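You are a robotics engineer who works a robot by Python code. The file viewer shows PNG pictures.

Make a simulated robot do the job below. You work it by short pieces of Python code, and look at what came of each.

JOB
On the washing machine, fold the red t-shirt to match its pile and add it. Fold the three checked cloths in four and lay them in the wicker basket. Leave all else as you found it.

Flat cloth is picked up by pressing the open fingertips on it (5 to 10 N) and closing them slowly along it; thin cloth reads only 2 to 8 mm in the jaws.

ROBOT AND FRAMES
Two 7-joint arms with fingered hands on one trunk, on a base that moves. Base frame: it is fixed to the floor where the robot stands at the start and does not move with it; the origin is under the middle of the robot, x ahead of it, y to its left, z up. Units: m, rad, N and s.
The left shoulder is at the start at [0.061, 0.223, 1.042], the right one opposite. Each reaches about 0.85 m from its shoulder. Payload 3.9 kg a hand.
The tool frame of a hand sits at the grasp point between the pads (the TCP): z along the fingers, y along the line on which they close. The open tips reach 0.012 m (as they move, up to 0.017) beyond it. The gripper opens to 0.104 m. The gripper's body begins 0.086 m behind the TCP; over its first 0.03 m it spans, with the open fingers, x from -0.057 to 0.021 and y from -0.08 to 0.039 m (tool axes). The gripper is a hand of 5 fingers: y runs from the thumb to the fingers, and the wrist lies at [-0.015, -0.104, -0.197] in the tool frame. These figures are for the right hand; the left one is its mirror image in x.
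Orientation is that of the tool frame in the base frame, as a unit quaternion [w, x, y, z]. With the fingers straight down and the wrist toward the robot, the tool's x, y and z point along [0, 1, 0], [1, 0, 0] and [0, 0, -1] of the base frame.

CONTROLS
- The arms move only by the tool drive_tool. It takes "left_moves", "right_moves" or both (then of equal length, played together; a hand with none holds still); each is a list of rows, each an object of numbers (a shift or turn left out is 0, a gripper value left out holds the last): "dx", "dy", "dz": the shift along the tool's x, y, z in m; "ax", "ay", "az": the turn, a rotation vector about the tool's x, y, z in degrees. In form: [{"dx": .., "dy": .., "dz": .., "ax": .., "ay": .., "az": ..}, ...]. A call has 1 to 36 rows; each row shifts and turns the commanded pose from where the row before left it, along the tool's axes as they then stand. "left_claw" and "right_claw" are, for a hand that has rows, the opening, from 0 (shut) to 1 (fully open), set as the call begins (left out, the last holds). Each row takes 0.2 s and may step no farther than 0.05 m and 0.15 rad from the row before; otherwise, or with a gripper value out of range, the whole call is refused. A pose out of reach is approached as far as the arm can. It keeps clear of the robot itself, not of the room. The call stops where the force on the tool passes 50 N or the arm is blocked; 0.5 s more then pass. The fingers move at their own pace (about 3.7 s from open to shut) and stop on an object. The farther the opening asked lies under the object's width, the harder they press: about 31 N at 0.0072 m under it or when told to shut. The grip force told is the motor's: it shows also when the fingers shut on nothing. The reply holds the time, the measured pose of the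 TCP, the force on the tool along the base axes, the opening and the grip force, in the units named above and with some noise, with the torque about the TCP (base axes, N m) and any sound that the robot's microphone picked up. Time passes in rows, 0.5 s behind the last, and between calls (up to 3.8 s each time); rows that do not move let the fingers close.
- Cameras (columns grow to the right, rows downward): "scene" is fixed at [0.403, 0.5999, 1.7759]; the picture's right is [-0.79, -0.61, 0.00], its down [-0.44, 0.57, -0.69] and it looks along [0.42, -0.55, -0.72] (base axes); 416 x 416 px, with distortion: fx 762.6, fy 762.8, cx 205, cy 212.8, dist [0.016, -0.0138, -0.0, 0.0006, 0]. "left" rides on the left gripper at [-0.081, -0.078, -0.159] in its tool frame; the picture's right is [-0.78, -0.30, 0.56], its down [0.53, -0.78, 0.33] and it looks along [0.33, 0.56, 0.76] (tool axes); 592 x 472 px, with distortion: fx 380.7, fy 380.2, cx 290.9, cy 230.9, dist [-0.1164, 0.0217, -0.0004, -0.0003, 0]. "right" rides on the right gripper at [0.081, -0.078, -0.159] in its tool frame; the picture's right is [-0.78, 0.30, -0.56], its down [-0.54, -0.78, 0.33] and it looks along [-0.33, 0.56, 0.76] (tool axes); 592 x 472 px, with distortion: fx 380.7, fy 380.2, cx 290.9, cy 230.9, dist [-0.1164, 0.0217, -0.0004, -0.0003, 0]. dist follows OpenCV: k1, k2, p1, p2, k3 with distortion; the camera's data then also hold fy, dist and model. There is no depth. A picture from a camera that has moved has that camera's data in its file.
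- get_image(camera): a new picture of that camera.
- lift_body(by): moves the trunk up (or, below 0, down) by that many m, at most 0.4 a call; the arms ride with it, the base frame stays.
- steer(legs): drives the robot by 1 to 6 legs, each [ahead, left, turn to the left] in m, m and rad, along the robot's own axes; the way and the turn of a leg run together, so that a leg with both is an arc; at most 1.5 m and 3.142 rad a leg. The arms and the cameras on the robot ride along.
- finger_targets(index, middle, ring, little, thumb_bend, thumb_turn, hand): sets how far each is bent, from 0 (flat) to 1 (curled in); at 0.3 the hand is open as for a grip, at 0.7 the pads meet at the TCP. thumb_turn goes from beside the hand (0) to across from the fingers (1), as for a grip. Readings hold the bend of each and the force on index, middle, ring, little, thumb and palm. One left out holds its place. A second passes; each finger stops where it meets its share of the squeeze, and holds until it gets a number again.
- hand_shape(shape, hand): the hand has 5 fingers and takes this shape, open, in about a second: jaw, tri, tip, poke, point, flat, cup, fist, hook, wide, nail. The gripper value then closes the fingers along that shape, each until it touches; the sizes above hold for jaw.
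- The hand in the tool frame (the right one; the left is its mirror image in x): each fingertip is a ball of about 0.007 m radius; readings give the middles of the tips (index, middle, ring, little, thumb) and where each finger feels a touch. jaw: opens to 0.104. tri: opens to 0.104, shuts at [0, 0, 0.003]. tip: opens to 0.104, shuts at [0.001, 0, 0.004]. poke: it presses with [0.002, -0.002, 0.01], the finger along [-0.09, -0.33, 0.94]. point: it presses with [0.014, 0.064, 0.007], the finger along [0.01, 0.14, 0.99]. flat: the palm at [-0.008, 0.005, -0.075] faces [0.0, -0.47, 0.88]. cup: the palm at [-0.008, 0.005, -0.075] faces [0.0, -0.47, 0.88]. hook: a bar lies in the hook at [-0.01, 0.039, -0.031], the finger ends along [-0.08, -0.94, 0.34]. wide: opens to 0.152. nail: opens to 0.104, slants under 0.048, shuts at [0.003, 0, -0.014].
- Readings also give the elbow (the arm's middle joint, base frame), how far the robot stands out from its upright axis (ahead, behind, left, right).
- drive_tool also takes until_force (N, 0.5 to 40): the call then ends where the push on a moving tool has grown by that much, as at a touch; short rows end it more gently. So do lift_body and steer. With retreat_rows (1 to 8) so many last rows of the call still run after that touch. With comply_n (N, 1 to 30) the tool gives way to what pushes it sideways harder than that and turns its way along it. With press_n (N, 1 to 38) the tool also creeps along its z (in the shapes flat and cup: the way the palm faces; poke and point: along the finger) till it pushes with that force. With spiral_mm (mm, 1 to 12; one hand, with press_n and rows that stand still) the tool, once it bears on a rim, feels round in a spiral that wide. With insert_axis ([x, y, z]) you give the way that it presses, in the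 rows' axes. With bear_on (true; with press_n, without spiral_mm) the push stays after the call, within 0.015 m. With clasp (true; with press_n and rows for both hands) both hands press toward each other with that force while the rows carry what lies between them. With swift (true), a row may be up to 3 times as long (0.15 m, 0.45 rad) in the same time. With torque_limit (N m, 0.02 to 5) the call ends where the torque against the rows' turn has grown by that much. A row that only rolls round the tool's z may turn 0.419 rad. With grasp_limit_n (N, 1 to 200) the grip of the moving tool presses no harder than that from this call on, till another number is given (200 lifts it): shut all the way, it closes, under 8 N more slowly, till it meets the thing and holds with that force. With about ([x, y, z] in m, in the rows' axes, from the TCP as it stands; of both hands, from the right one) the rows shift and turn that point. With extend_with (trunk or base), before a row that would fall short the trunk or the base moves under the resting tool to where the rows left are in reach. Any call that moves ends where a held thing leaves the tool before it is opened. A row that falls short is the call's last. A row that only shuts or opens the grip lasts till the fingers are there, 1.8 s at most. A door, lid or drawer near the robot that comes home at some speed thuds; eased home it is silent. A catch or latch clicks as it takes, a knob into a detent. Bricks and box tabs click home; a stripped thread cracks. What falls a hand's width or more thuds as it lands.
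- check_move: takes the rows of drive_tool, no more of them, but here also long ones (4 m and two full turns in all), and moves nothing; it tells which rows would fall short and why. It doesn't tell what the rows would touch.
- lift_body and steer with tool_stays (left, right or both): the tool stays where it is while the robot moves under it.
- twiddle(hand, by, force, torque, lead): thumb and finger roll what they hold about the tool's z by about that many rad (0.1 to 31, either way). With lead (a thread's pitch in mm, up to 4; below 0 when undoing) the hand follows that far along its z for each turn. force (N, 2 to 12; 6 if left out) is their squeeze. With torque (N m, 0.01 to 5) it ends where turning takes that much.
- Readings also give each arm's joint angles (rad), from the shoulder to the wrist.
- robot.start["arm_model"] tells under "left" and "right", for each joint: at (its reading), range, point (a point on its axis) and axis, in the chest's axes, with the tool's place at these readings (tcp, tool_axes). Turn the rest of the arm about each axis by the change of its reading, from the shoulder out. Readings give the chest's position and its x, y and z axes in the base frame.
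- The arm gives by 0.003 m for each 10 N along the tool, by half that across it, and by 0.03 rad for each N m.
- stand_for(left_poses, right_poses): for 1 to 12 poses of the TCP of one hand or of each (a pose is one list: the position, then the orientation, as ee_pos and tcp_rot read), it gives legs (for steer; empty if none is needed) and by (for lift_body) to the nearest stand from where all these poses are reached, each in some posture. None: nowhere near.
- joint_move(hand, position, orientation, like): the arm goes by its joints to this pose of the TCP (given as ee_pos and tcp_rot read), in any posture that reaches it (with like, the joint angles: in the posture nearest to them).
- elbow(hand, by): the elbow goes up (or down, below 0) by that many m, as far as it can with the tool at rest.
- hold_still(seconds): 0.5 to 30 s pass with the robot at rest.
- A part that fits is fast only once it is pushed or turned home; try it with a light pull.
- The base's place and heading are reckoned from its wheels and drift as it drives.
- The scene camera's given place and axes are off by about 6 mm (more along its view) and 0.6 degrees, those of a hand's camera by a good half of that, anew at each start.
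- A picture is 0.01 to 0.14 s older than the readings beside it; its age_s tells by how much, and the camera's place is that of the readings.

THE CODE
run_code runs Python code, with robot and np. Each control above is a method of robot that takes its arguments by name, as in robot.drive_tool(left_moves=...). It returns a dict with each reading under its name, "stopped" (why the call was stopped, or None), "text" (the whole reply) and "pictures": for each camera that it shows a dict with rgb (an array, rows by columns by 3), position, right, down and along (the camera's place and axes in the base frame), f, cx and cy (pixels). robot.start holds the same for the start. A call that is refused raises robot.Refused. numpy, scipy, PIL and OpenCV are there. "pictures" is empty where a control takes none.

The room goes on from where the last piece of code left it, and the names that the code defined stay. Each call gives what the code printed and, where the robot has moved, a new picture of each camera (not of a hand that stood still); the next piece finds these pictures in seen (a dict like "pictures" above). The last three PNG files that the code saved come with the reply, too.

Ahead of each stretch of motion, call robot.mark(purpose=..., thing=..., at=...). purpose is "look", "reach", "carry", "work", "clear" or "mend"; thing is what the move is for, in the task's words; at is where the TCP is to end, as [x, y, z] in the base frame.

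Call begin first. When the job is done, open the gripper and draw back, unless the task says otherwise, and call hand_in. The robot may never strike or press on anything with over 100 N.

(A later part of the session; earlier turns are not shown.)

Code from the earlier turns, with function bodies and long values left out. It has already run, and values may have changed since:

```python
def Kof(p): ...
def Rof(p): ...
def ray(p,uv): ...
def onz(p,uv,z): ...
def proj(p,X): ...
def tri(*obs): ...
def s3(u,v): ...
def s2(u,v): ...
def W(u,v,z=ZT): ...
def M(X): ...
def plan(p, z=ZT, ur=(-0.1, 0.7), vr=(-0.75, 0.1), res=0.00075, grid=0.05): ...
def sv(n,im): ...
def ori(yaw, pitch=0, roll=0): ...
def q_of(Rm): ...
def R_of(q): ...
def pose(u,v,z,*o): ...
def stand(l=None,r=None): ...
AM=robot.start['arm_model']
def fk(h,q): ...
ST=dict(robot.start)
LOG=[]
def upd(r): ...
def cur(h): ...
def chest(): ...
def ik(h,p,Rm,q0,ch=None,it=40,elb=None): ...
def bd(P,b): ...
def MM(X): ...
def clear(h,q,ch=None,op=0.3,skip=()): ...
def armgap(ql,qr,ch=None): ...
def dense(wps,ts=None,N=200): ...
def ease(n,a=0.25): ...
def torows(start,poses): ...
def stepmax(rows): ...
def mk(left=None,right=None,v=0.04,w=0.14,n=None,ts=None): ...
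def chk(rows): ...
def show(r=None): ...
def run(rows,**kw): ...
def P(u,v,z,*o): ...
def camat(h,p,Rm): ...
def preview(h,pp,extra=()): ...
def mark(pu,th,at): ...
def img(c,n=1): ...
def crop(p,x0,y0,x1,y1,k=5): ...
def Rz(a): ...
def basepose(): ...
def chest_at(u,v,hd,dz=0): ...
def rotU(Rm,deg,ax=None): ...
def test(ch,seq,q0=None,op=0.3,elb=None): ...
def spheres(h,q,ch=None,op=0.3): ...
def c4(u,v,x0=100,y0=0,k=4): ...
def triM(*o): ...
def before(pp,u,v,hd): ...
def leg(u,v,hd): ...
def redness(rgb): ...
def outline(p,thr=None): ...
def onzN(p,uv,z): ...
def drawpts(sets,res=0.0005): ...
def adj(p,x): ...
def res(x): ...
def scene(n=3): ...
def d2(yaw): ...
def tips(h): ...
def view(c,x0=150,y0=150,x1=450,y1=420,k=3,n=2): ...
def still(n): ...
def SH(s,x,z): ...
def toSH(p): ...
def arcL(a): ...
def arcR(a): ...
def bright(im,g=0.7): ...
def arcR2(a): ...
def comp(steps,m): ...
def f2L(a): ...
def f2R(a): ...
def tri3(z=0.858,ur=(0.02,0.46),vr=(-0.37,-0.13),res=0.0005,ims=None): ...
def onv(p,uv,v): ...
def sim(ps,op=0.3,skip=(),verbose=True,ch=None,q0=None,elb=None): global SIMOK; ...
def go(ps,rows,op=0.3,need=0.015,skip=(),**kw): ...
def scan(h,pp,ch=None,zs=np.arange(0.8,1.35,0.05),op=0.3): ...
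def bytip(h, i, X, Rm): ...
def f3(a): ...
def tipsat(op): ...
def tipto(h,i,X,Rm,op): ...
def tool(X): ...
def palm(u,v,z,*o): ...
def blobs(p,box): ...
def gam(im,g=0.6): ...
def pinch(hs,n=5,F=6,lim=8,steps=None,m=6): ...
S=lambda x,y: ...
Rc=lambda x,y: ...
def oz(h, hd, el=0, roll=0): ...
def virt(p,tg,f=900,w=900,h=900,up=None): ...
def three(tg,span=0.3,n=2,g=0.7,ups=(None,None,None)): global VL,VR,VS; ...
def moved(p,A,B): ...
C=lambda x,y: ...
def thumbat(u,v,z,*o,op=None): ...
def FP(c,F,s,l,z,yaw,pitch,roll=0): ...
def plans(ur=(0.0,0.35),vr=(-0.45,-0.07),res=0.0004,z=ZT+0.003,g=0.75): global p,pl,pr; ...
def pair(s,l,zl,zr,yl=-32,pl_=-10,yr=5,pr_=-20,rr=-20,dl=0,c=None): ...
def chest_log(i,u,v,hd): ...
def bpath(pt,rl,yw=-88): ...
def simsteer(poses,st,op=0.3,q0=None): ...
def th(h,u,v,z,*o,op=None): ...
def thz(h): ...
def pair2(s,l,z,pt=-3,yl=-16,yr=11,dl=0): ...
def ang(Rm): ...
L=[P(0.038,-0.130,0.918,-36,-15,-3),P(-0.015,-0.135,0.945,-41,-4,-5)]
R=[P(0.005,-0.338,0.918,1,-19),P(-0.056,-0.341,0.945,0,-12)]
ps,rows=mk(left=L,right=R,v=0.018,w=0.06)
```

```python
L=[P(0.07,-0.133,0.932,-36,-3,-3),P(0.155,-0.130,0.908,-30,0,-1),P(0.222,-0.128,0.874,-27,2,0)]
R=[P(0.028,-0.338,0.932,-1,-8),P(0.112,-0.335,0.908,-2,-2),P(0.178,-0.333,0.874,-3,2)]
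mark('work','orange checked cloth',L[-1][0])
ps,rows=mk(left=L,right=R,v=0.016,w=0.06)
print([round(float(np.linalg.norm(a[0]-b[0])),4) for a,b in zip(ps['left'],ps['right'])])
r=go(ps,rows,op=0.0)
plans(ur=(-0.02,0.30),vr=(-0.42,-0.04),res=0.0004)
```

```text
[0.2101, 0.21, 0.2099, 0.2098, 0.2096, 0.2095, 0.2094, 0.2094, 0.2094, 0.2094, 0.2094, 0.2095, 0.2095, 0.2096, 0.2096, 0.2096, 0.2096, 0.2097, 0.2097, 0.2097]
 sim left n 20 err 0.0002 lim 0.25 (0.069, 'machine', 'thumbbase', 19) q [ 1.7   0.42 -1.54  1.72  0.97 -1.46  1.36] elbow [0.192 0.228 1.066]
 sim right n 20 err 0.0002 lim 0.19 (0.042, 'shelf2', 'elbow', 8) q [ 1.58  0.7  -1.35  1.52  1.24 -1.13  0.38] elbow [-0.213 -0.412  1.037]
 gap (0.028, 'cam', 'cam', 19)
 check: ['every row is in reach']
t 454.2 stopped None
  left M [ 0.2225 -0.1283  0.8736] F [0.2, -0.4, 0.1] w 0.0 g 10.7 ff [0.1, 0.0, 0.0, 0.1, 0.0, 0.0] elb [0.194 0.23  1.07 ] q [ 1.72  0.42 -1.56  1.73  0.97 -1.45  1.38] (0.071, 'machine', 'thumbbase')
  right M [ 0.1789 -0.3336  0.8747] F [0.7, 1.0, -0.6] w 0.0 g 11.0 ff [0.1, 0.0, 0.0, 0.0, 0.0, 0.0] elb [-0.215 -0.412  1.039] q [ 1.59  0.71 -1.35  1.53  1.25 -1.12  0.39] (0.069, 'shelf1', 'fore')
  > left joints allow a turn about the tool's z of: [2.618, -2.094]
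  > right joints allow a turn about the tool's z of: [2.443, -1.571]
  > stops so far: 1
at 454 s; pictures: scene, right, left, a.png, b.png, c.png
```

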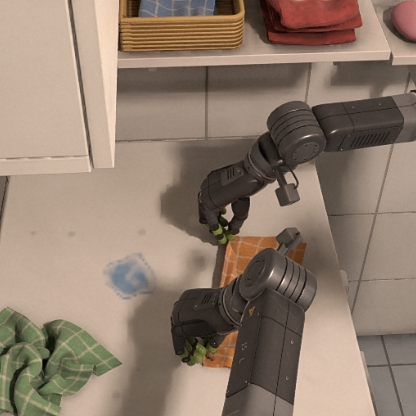

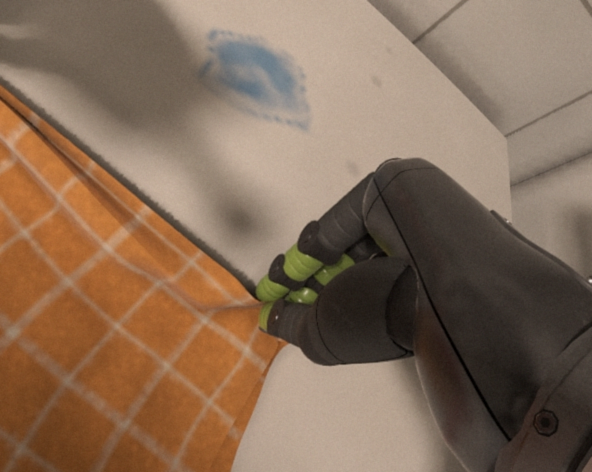

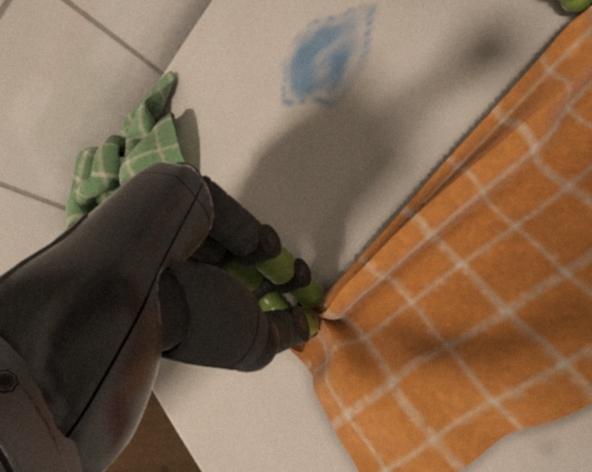

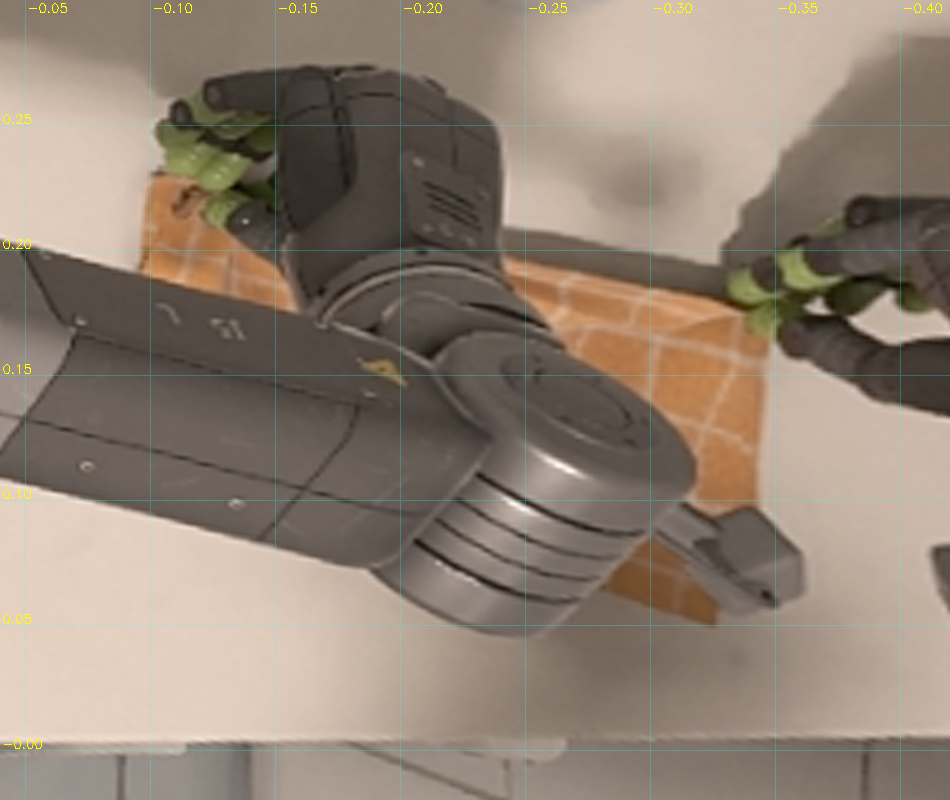

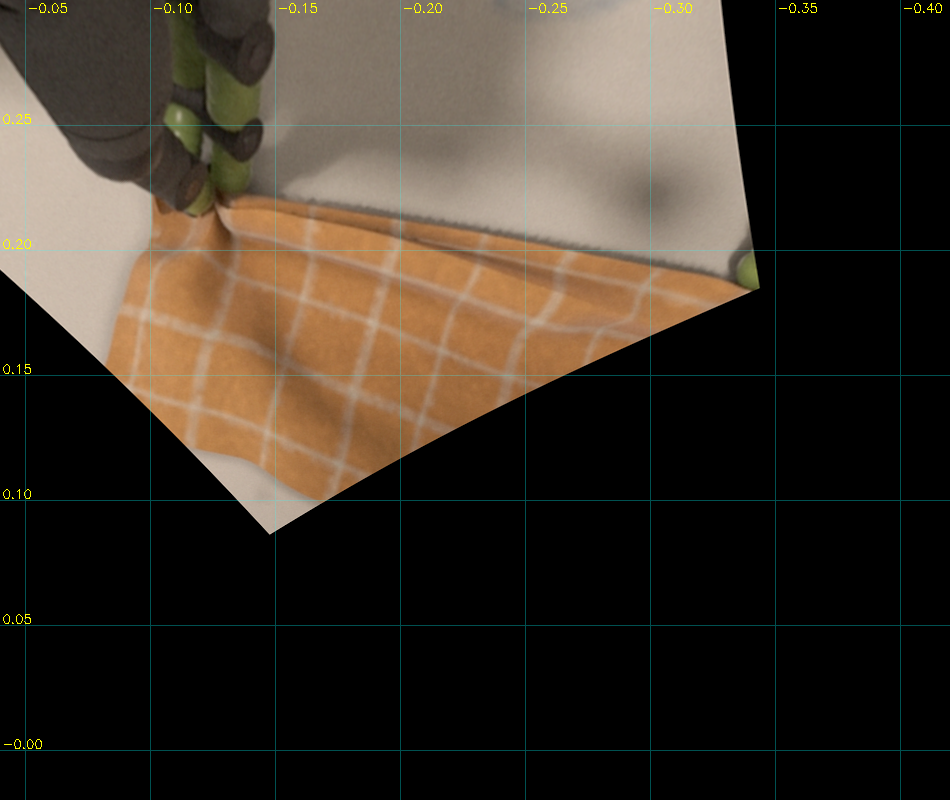

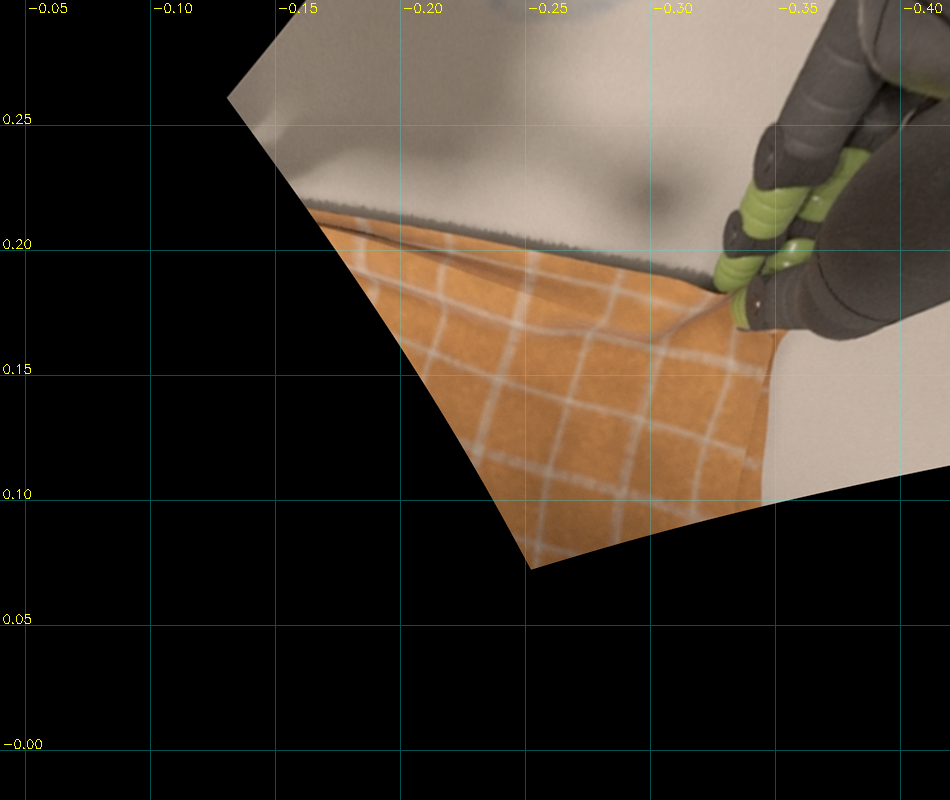

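```python
mark('clear','orange checked cloth',W(0.224,-0.129,0.895))
ps,rows=mk(left=[P(0.2235,-0.1285,0.876,-27,2),P(0.226,-0.129,0.897,-28,1)],right=[P(0.180,-0.334,0.877,-3,2),P(0.182,-0.336,0.897,-3,0)],n=6,ts=[0,0.45,1])
r=go(ps,rows,op=0.3,left_claw=0.3,right_claw=0.25)
print(ST['left_gripper_width'],ST['right_gripper_width'])
mark('reach','orange checked cloth',W(0.147,-0.213,0.87))
L=[P(0.205,-0.14,0.925,-48,-2),P(0.155,-0.165,0.94,-88,-4)]
R=[P(0.12,-0.365,0.925,-6,-18),P(0.0,-0.40,0.925,-10,-33)]
ps,rows=mk(left=L,right=R,v=0.035,w=0.12)
r=go(ps,rows,op=0.46,left_claw=0.46)
plans(ur=(-0.02,0.30),vr=(-0.42,-0.04),res=0.0004)
```

```text
sim left n 6 err 0.0001 lim 0.55 (0.069, 'machine', 'thumbbase', 0) q [ 1.75  0.42 -1.53  1.72  1.   -1.46  1.34] elbow [0.194 0.23  1.081]
 sim right n 6 err 0.0001 lim 0.87 (0.066, 'shelf1', 'fore', 5) q [ 1.61  0.71 -1.33  1.53  1.26 -1.13  0.38] elbow [-0.215 -0.414  1.046]
 gap (0.029, 'cam', 'cam', 0)
 check: ['every row is in reach']
t 455.8 stopped None
  left M [ 0.2257 -0.1287  0.8973] F [-0.1, 0.0, -0.1] w 0.0309 g 0.1 ff [0.0, 0.0, 0.1, 0.1, 0.0, 0.1] elb [0.195 0.232 1.085] q [ 1.77  0.42 -1.55  1.73  1.02 -1.45  1.35] (0.094, 'machine', 'thumbbase')
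  right M [ 0.1825 -0.3358  0.8965] F [0.9, 0.8, -1.2] w 0.0258 g 0.0 ff [0.1, 0.1, 0.0, 0.1, 0.0, 0.0] elb [-0.214 -0.413  1.05 ] q [ 1.63  0.72 -1.35  1.53  1.27 -1.13  0.39] (0.066, 'shelf1', 'fore')
  > left joints allow a turn about the tool's z of: [2.618, -2.094]
  > right joints allow a turn about the tool's z of: [2.443, -1.571]
  > stops so far: 1
0.0309 0.0258
 sim left n 11 err 0.0002 lim 0.57 (0.095, 'machine', 'thumbbase', 0) q [ 1.74  0.48 -1.42  1.71  1.46 -1.03  0.24] elbow [0.197 0.251 1.08 ]
 sim right n 11 err 0.0001 lim 0.26 (0.043, 'shelf2', 'elbow', 4) q [ 1.27  1.6  -1.27  2.25  0.6  -0.39  0.97] elbow [-0.495 -0.405  1.07 ]
 gap (0.039, 'cam', 'cam', 0)
 check: ['every row is in reach']
t 458.5 stopped None
  left M [ 0.1547 -0.1659  0.9403] F [0.0, -0.1, -0.1] w 0.0456 g 0.0 ff [0.1, 0.1, 0.0, 0.0, 0.0, 0.1] elb [0.197 0.25  1.076] q [ 1.73  0.48 -1.39  1.71  1.45 -1.06  0.24] (0.125, 'sink', 'elbow')
  right M [-0.0006 -0.3992  0.9248] F [1.1, 1.2, -0.6] w 0.0258 g 0.0 ff [0.0, 0.1, 0.0, 0.1, 0.0, 0.0] elb [-0.496 -0.404  1.071] q [ 1.23  1.61 -1.23  2.26  0.57 -0.39  1.  ] (0.078, 'shelf2', 'elbow')
  > left joints allow a turn about the tool's z of: [1.92, -3.142]
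  > right joints allow a turn about the tool's z of: [2.269, 0.0]
  > stops so far: 1
at 458 s; pictures: scene, right, left, a.png, b.png, c.png
```

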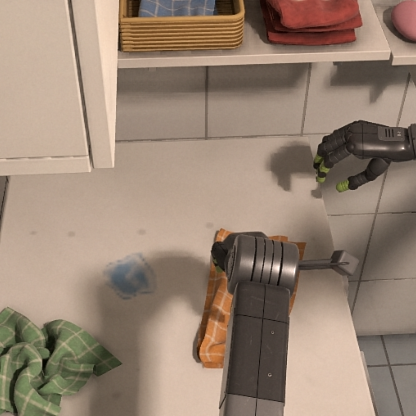

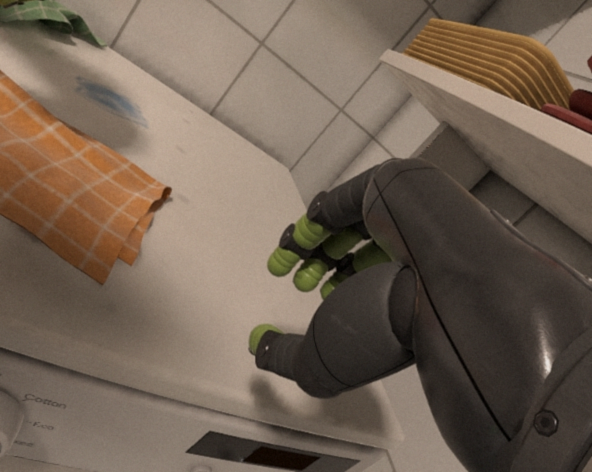

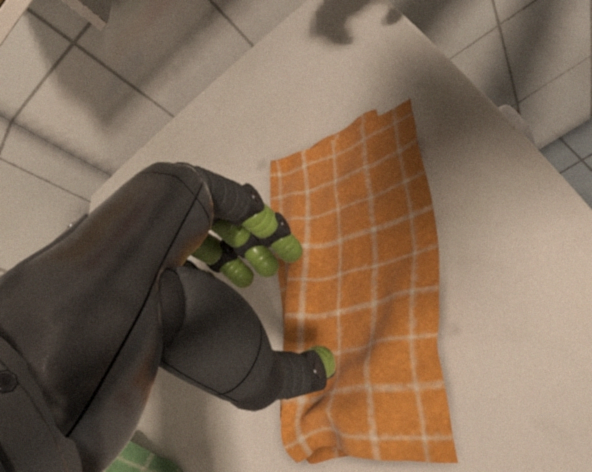

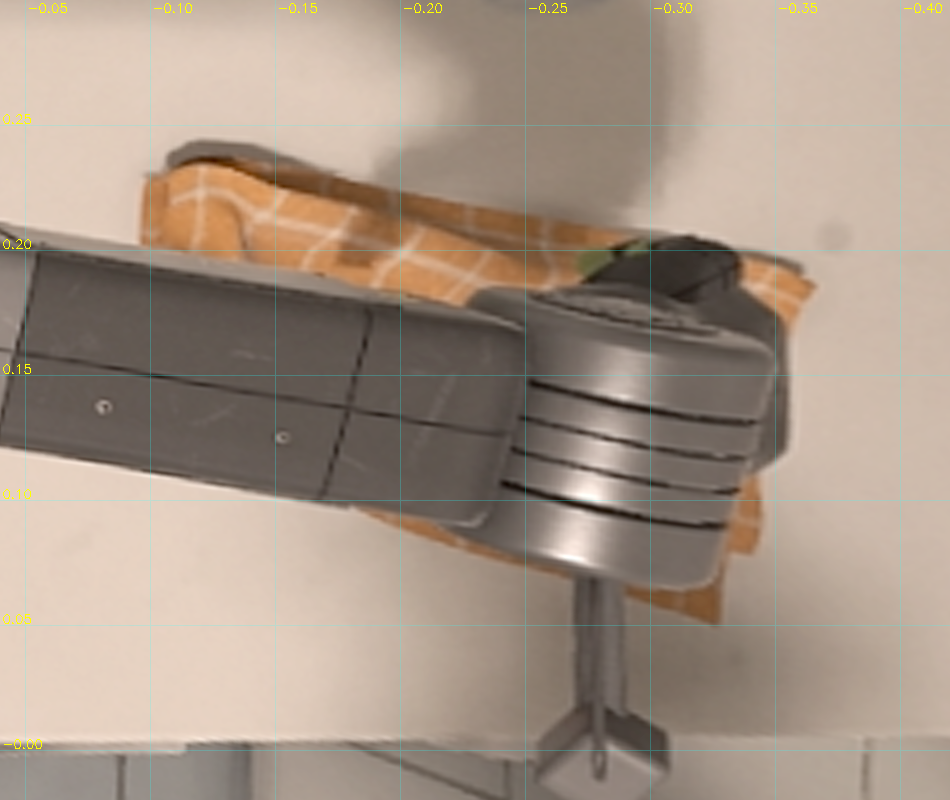

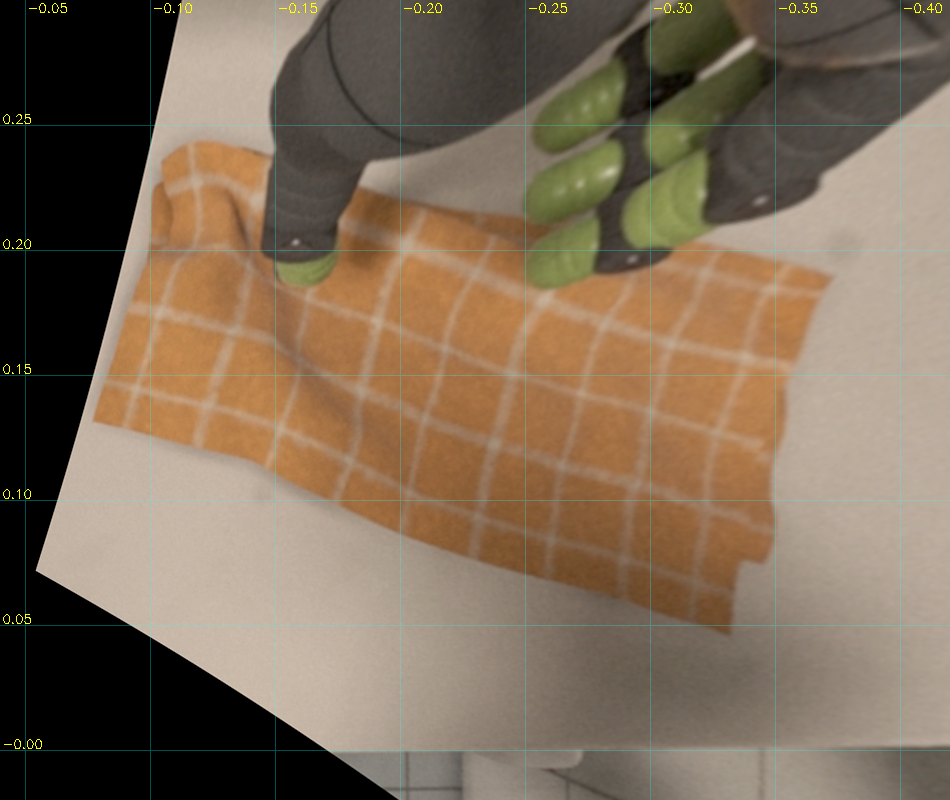

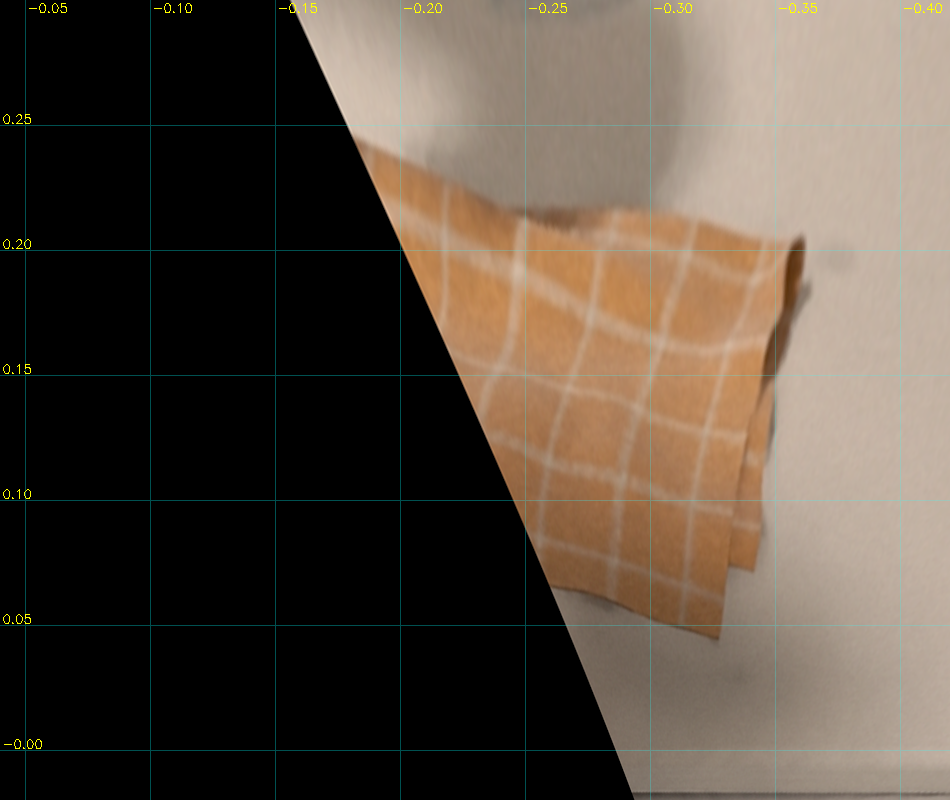

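```python
mark('reach','orange checked cloth',W(0.149,-0.212,0.862))
L=[P(0.150,-0.203,0.905,-101,-2),P(0.149,-0.212,0.8705,-105,-1)]
ps,rows=mk(left=L,v=0.02,w=0.1)
r=go(ps,rows,op=0.46,until_force=6)
plans(ur=(-0.02,0.30),vr=(-0.42,-0.04),res=0.0004)
print(tips('left'))
```

```text
sim left n 7 err 0.0001 lim 0.69 (0.064, 'machine', 'thumbbase', 6) q [ 1.6   0.29 -1.41  1.41  1.6  -1.03 -0.26] elbow [0.183 0.19  1.036]
 gap (0.179, 'fing', 'tip', 5)
 check: ['every row is in reach']
t 462.4 stopped None
  left M [ 0.1492 -0.2123  0.8696] F [0.2, -0.1, 0.0] w 0.0456 g 0.0 ff [0.0, 0.0, 0.1, 0.0, 0.1, 0.0] elb [0.184 0.193 1.034] q [ 1.6   0.3  -1.4   1.42  1.6  -1.03 -0.26] (0.064, 'machine', 'thumbbase')
  right M [-0.0008 -0.3995  0.9242] F [0.9, 1.1, -0.9] w 0.0258 g 0.0 ff [0.0, 0.1, 0.0, 0.1, 0.0, 0.0] elb [-0.496 -0.404  1.071] q [ 1.23  1.61 -1.22  2.26  0.58 -0.39  0.99] (0.077, 'shelf2', 'elbow')
  > left joints allow a turn about the tool's z of: [1.222, -2.793]
  > stops so far: 1
[[ 0.1361 -0.2409  0.8666]
 [ 0.1511 -0.2448  0.8668]
 [ 0.1671 -0.2501  0.8694]
 [ 0.1827 -0.2552  0.8813]
 [ 0.1581 -0.1814  0.866 ]]
at 462 s; pictures: scene, left, a.png, b.png, c.png
```

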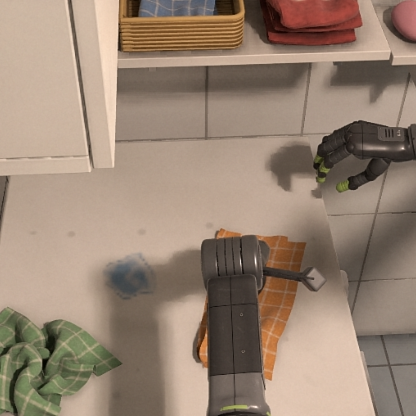

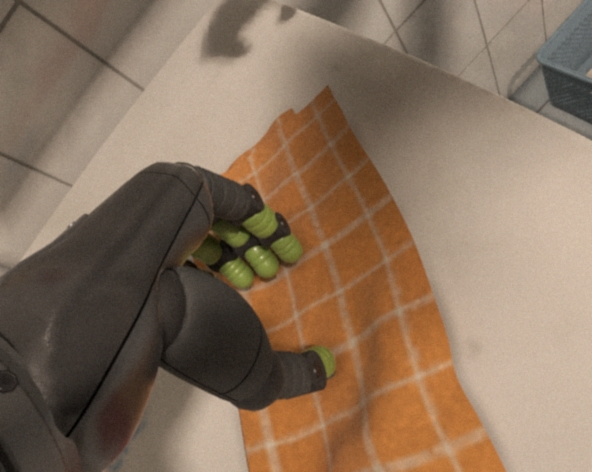

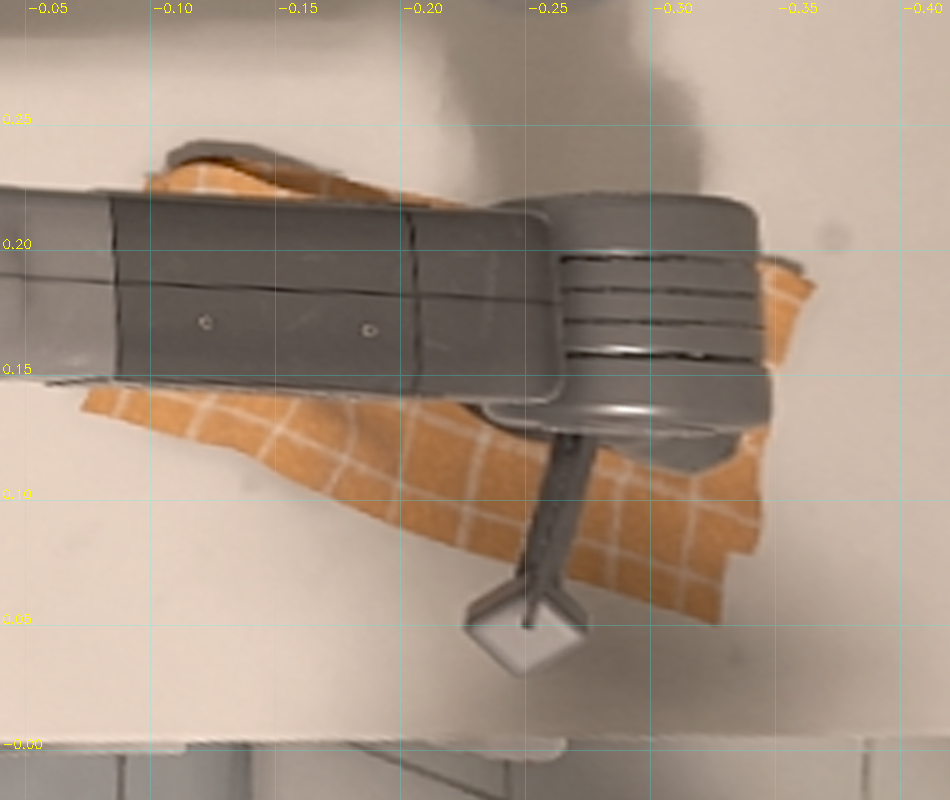

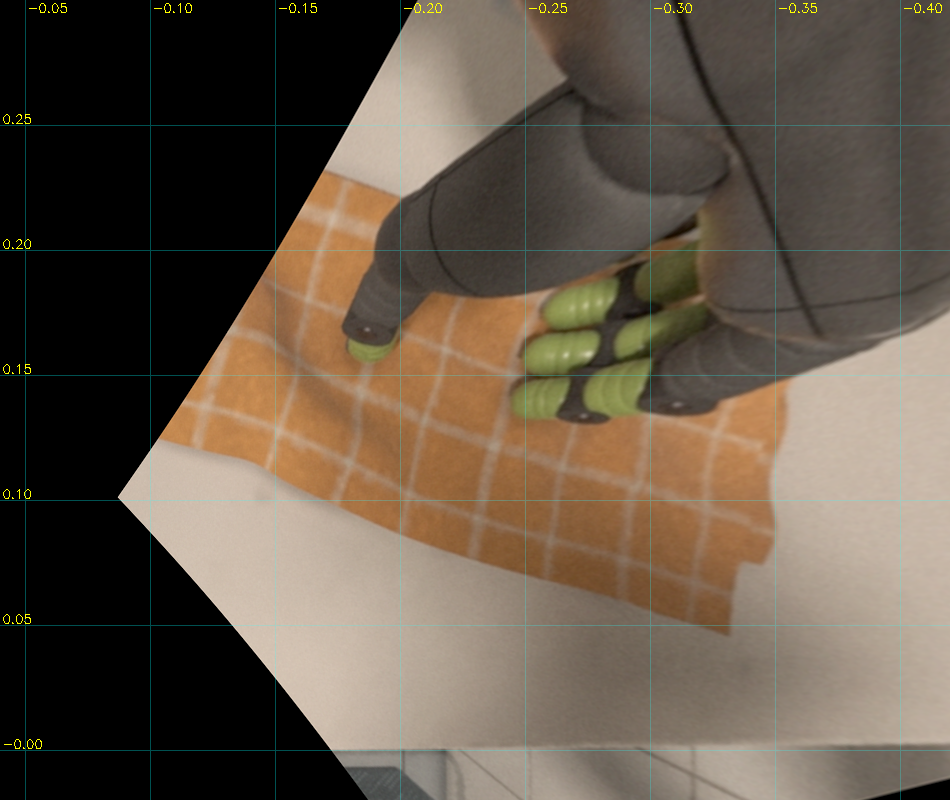

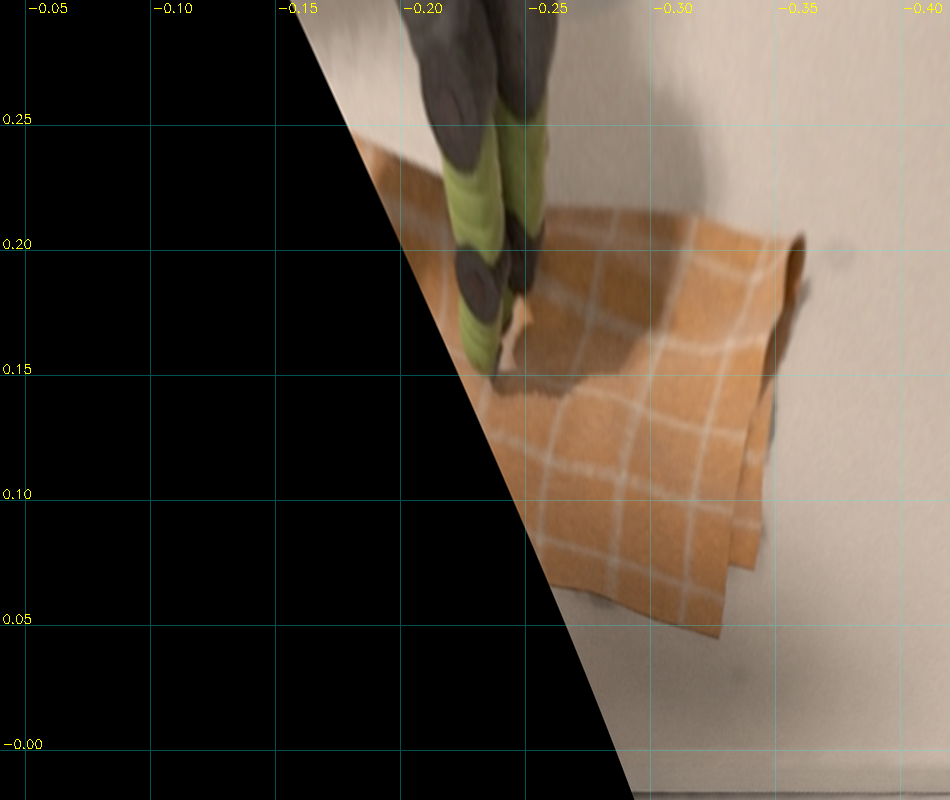

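```python
mark('work','orange checked cloth',W(0.149,-0.212,0.863))
r=pinch(['left'],n=4,F=7,lim=13,m=8)
print(LOG[103]['left_fingertips'])
three(W(0.149,-0.212,0.865),0.36,n=1)
```

```text
t 463.5 stopped None
  left M [ 0.1485 -0.2123  0.8627] F [-0.4, 0.0, 6.5] w 0.0462 g 0.0 ff [0.0, 0.0, 0.0, 0.0, 0.0, 0.0] elb [0.184 0.193 1.03 ] q [ 1.59  0.3  -1.41  1.42  1.59 -1.02 -0.26] (0.058, 'machine', 'thumbbase')
  right M [-0.0014 -0.399   0.9248] F [0.8, 1.0, -0.9] w 0.0258 g 0.1 ff [0.0, 0.0, 0.1, 0.0, 0.0, 0.0] elb [-0.496 -0.404  1.071] q [ 1.23  1.61 -1.23  2.26  0.58 -0.39  0.99] (0.078, 'shelf2', 'elbow')
  > left joints allow a turn about the tool's z of: [1.222, -2.793]
  > stops so far: 1
t 467.4 stopped None
  left M [ 0.1484 -0.212   0.8629] F [-1.4, 0.5, 5.6] w 0.0 g 12.7 ff [0.0, 0.0, 0.1, 0.1, 1.9, 0.1] elb [0.184 0.193 1.03 ] q [ 1.59  0.3  -1.41  1.42  1.59 -1.02 -0.26] (0.058, 'machine', 'thumbbase')
  right M [-0.0011 -0.3991  0.9245] F [0.7, 0.8, -0.8] w 0.0258 g 0.0 ff [0.0, 0.0, 0.0, 0.0, 0.1, 0.1] elb [-0.495 -0.404  1.071] q [ 1.23  1.61 -1.23  2.26  0.58 -0.39  0.99] (0.078, 'shelf2', 'elbow')
  > left joints allow a turn about the tool's z of: [1.222, -2.793]
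  > stops so far: 1
left [[-0.0019, 0.0013, 0.0034], [0.0115, 0.0035, 0.0029], [0.0272, 0.0006, 0.0015], [0.0431, 0.002, -0.0121], [0.0028, -0.0119, 0.0053]]
[[-0.0072, 0.0022, 0.004], [0.0109, 0.0017, 0.0045], [0.0282, 0.0004, 0.0003], [0.0426, 0.002, -0.0115], [0.0003, -0.012, 0.004]]
at 467 s; pictures: scene, left, a.png, b.png, c.png
```

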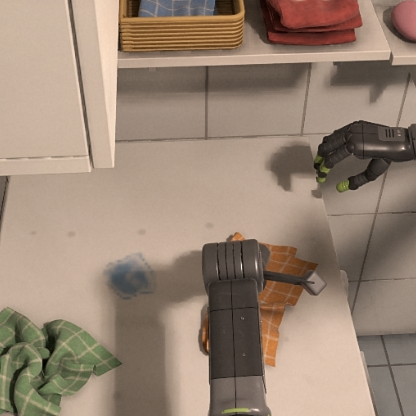

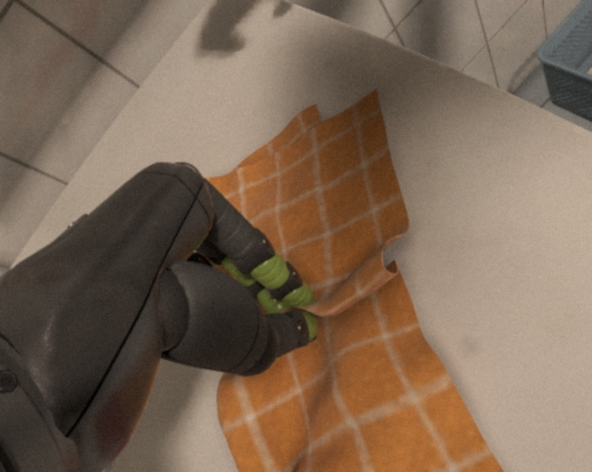

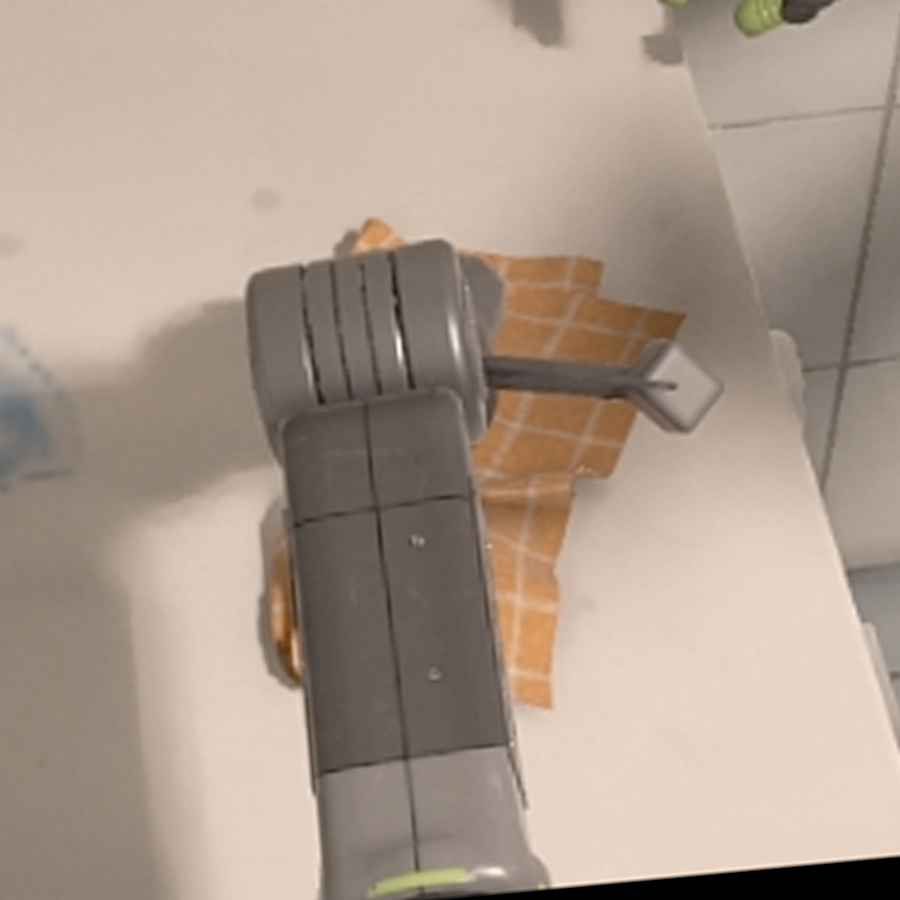

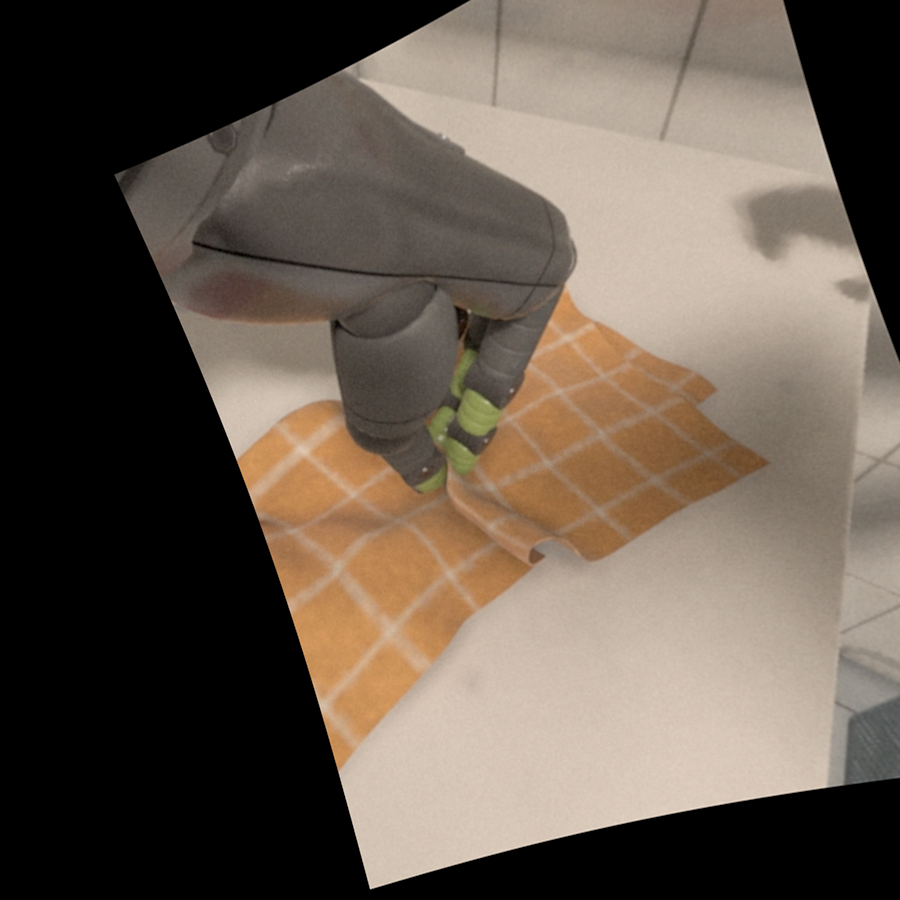

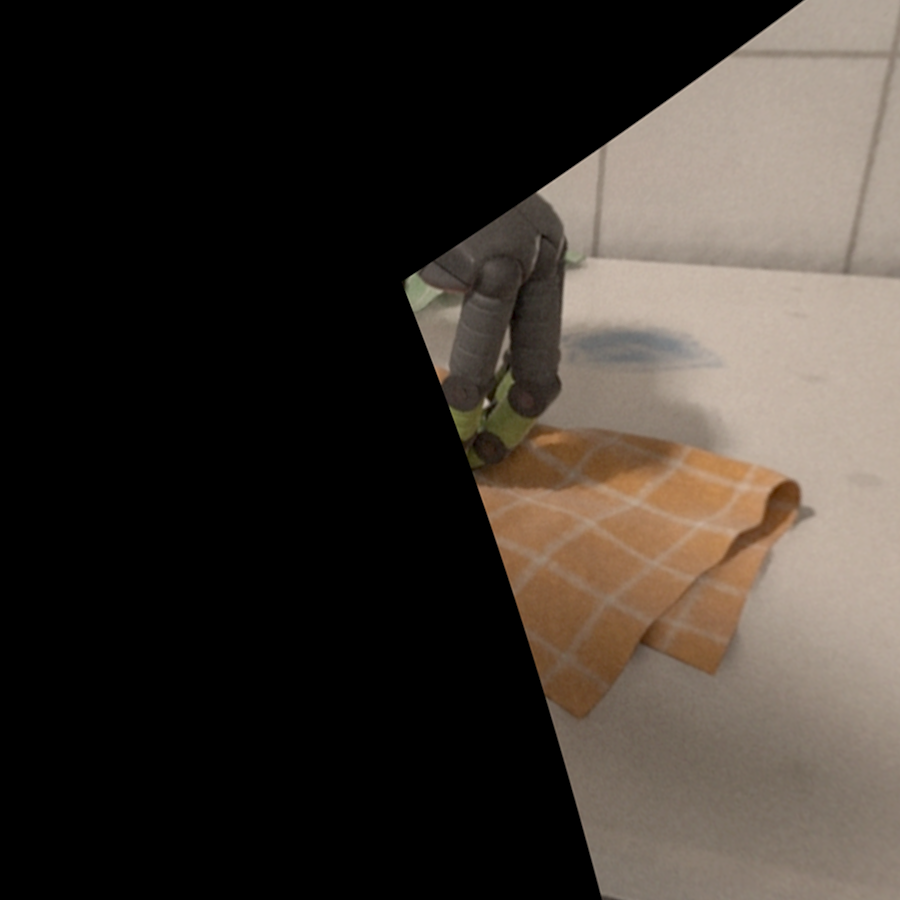

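```python
plans(ur=(-0.02,0.30),vr=(-0.42,-0.04),res=0.0004)
```

```text
at 467 s; pictures: a.png, b.png, c.png
```

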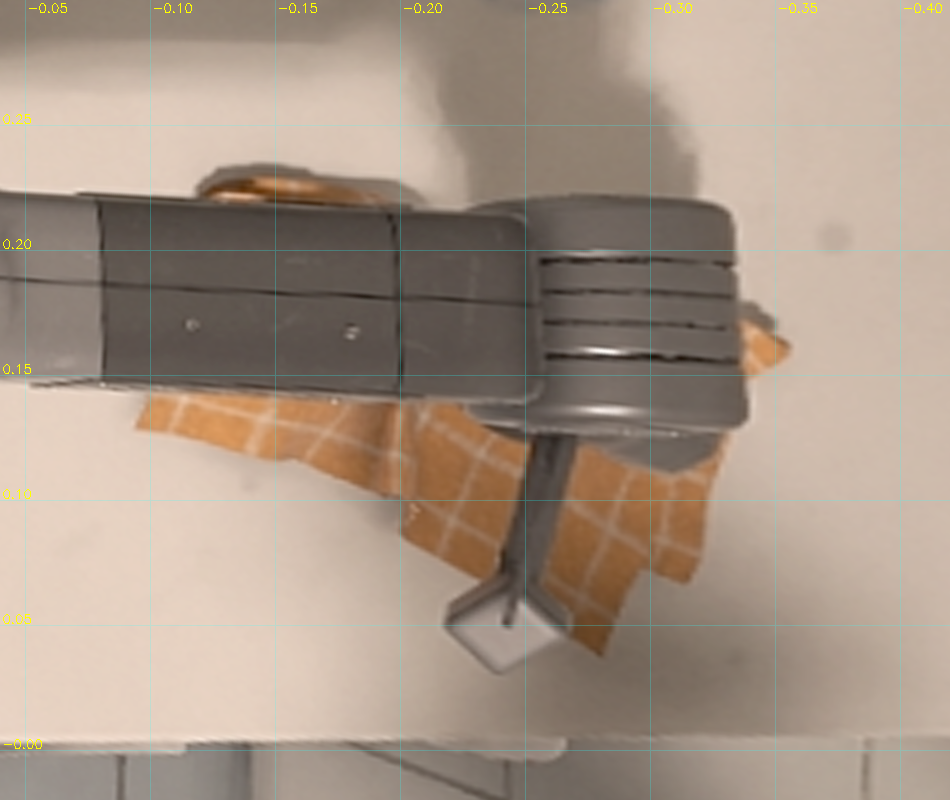

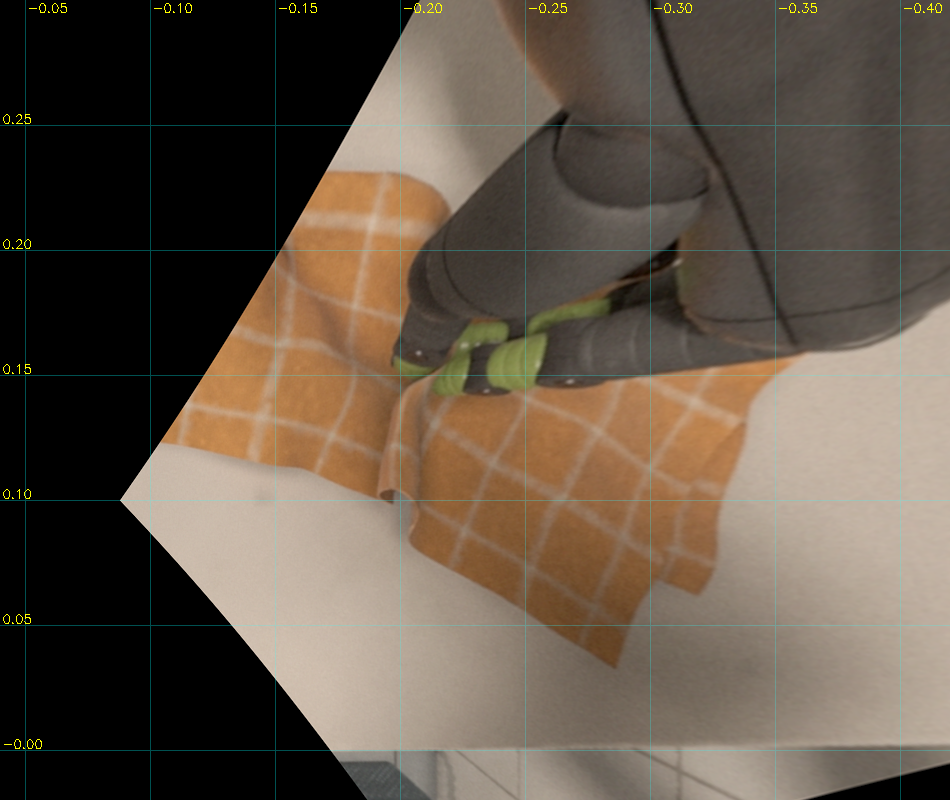

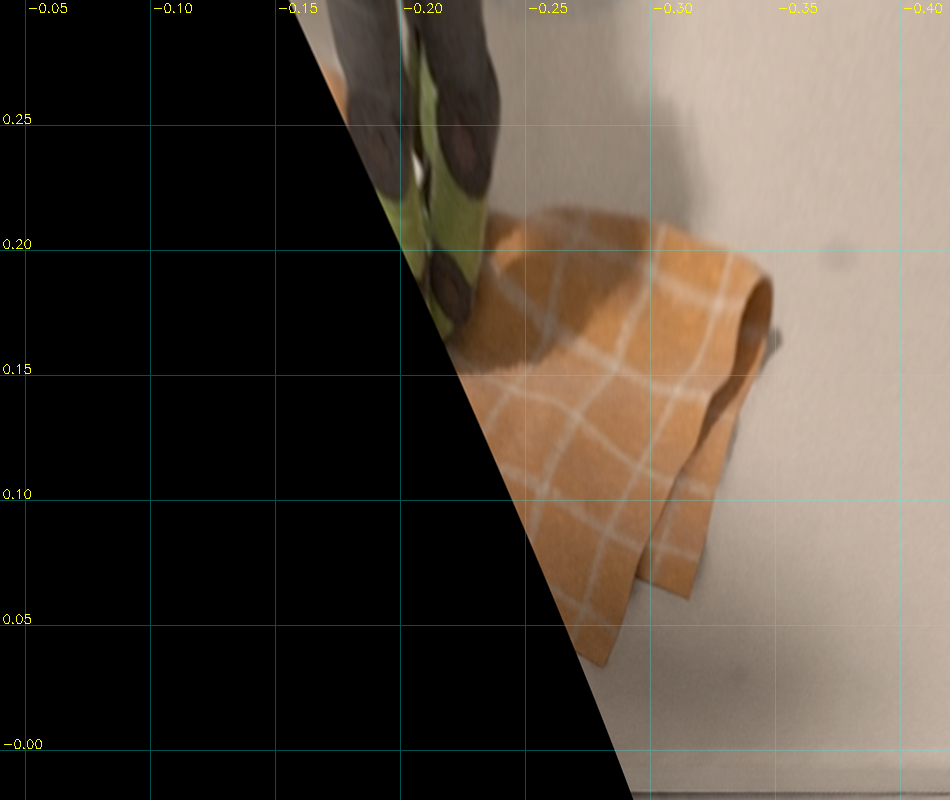

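```python
mark('work','orange checked cloth',W(0.149,-0.212,1.02))
ps,rows=mk(left=[P(0.149,-0.212,0.925,-105,-1)],v=0.013)
r=go(ps,rows,op=0.0)
three(W(0.149,-0.212,0.885),0.36,n=1)
```

```text
sim left n 6 err 0.0002 lim 0.68 (0.062, 'machine', 'thumbbase', 0) q [ 1.68  0.28 -1.36  1.39  1.66 -1.12 -0.24] elbow [0.183 0.186 1.063]
 gap (0.177, 'fing', 'tip', 1)
 check: ['every row is in reach']
t 469.1 stopped None
  left M [ 0.1496 -0.2124  0.9215] F [0.0, 0.0, -0.5] w 0.0 g 12.4 ff [0.1, 0.0, 0.0, 0.0, 0.1, 0.0] elb [0.184 0.186 1.059] q [ 1.67  0.28 -1.34  1.4   1.65 -1.13 -0.24] (0.108, 'sink', 'elbow')
  right M [-0.0008 -0.3996  0.9242] F [0.8, 1.2, -0.9] w 0.0258 g 0.0 ff [0.1, 0.0, 0.0, 0.0, 0.1, 0.0] elb [-0.496 -0.404  1.071] q [ 1.23  1.61 -1.22  2.26  0.58 -0.39  0.99] (0.077, 'shelf2', 'elbow')
  > left joints allow a turn about the tool's z of: [1.222, -2.793]
  > stops so far: 1
at 469 s; pictures: scene, left, a.png, b.png, c.png
```

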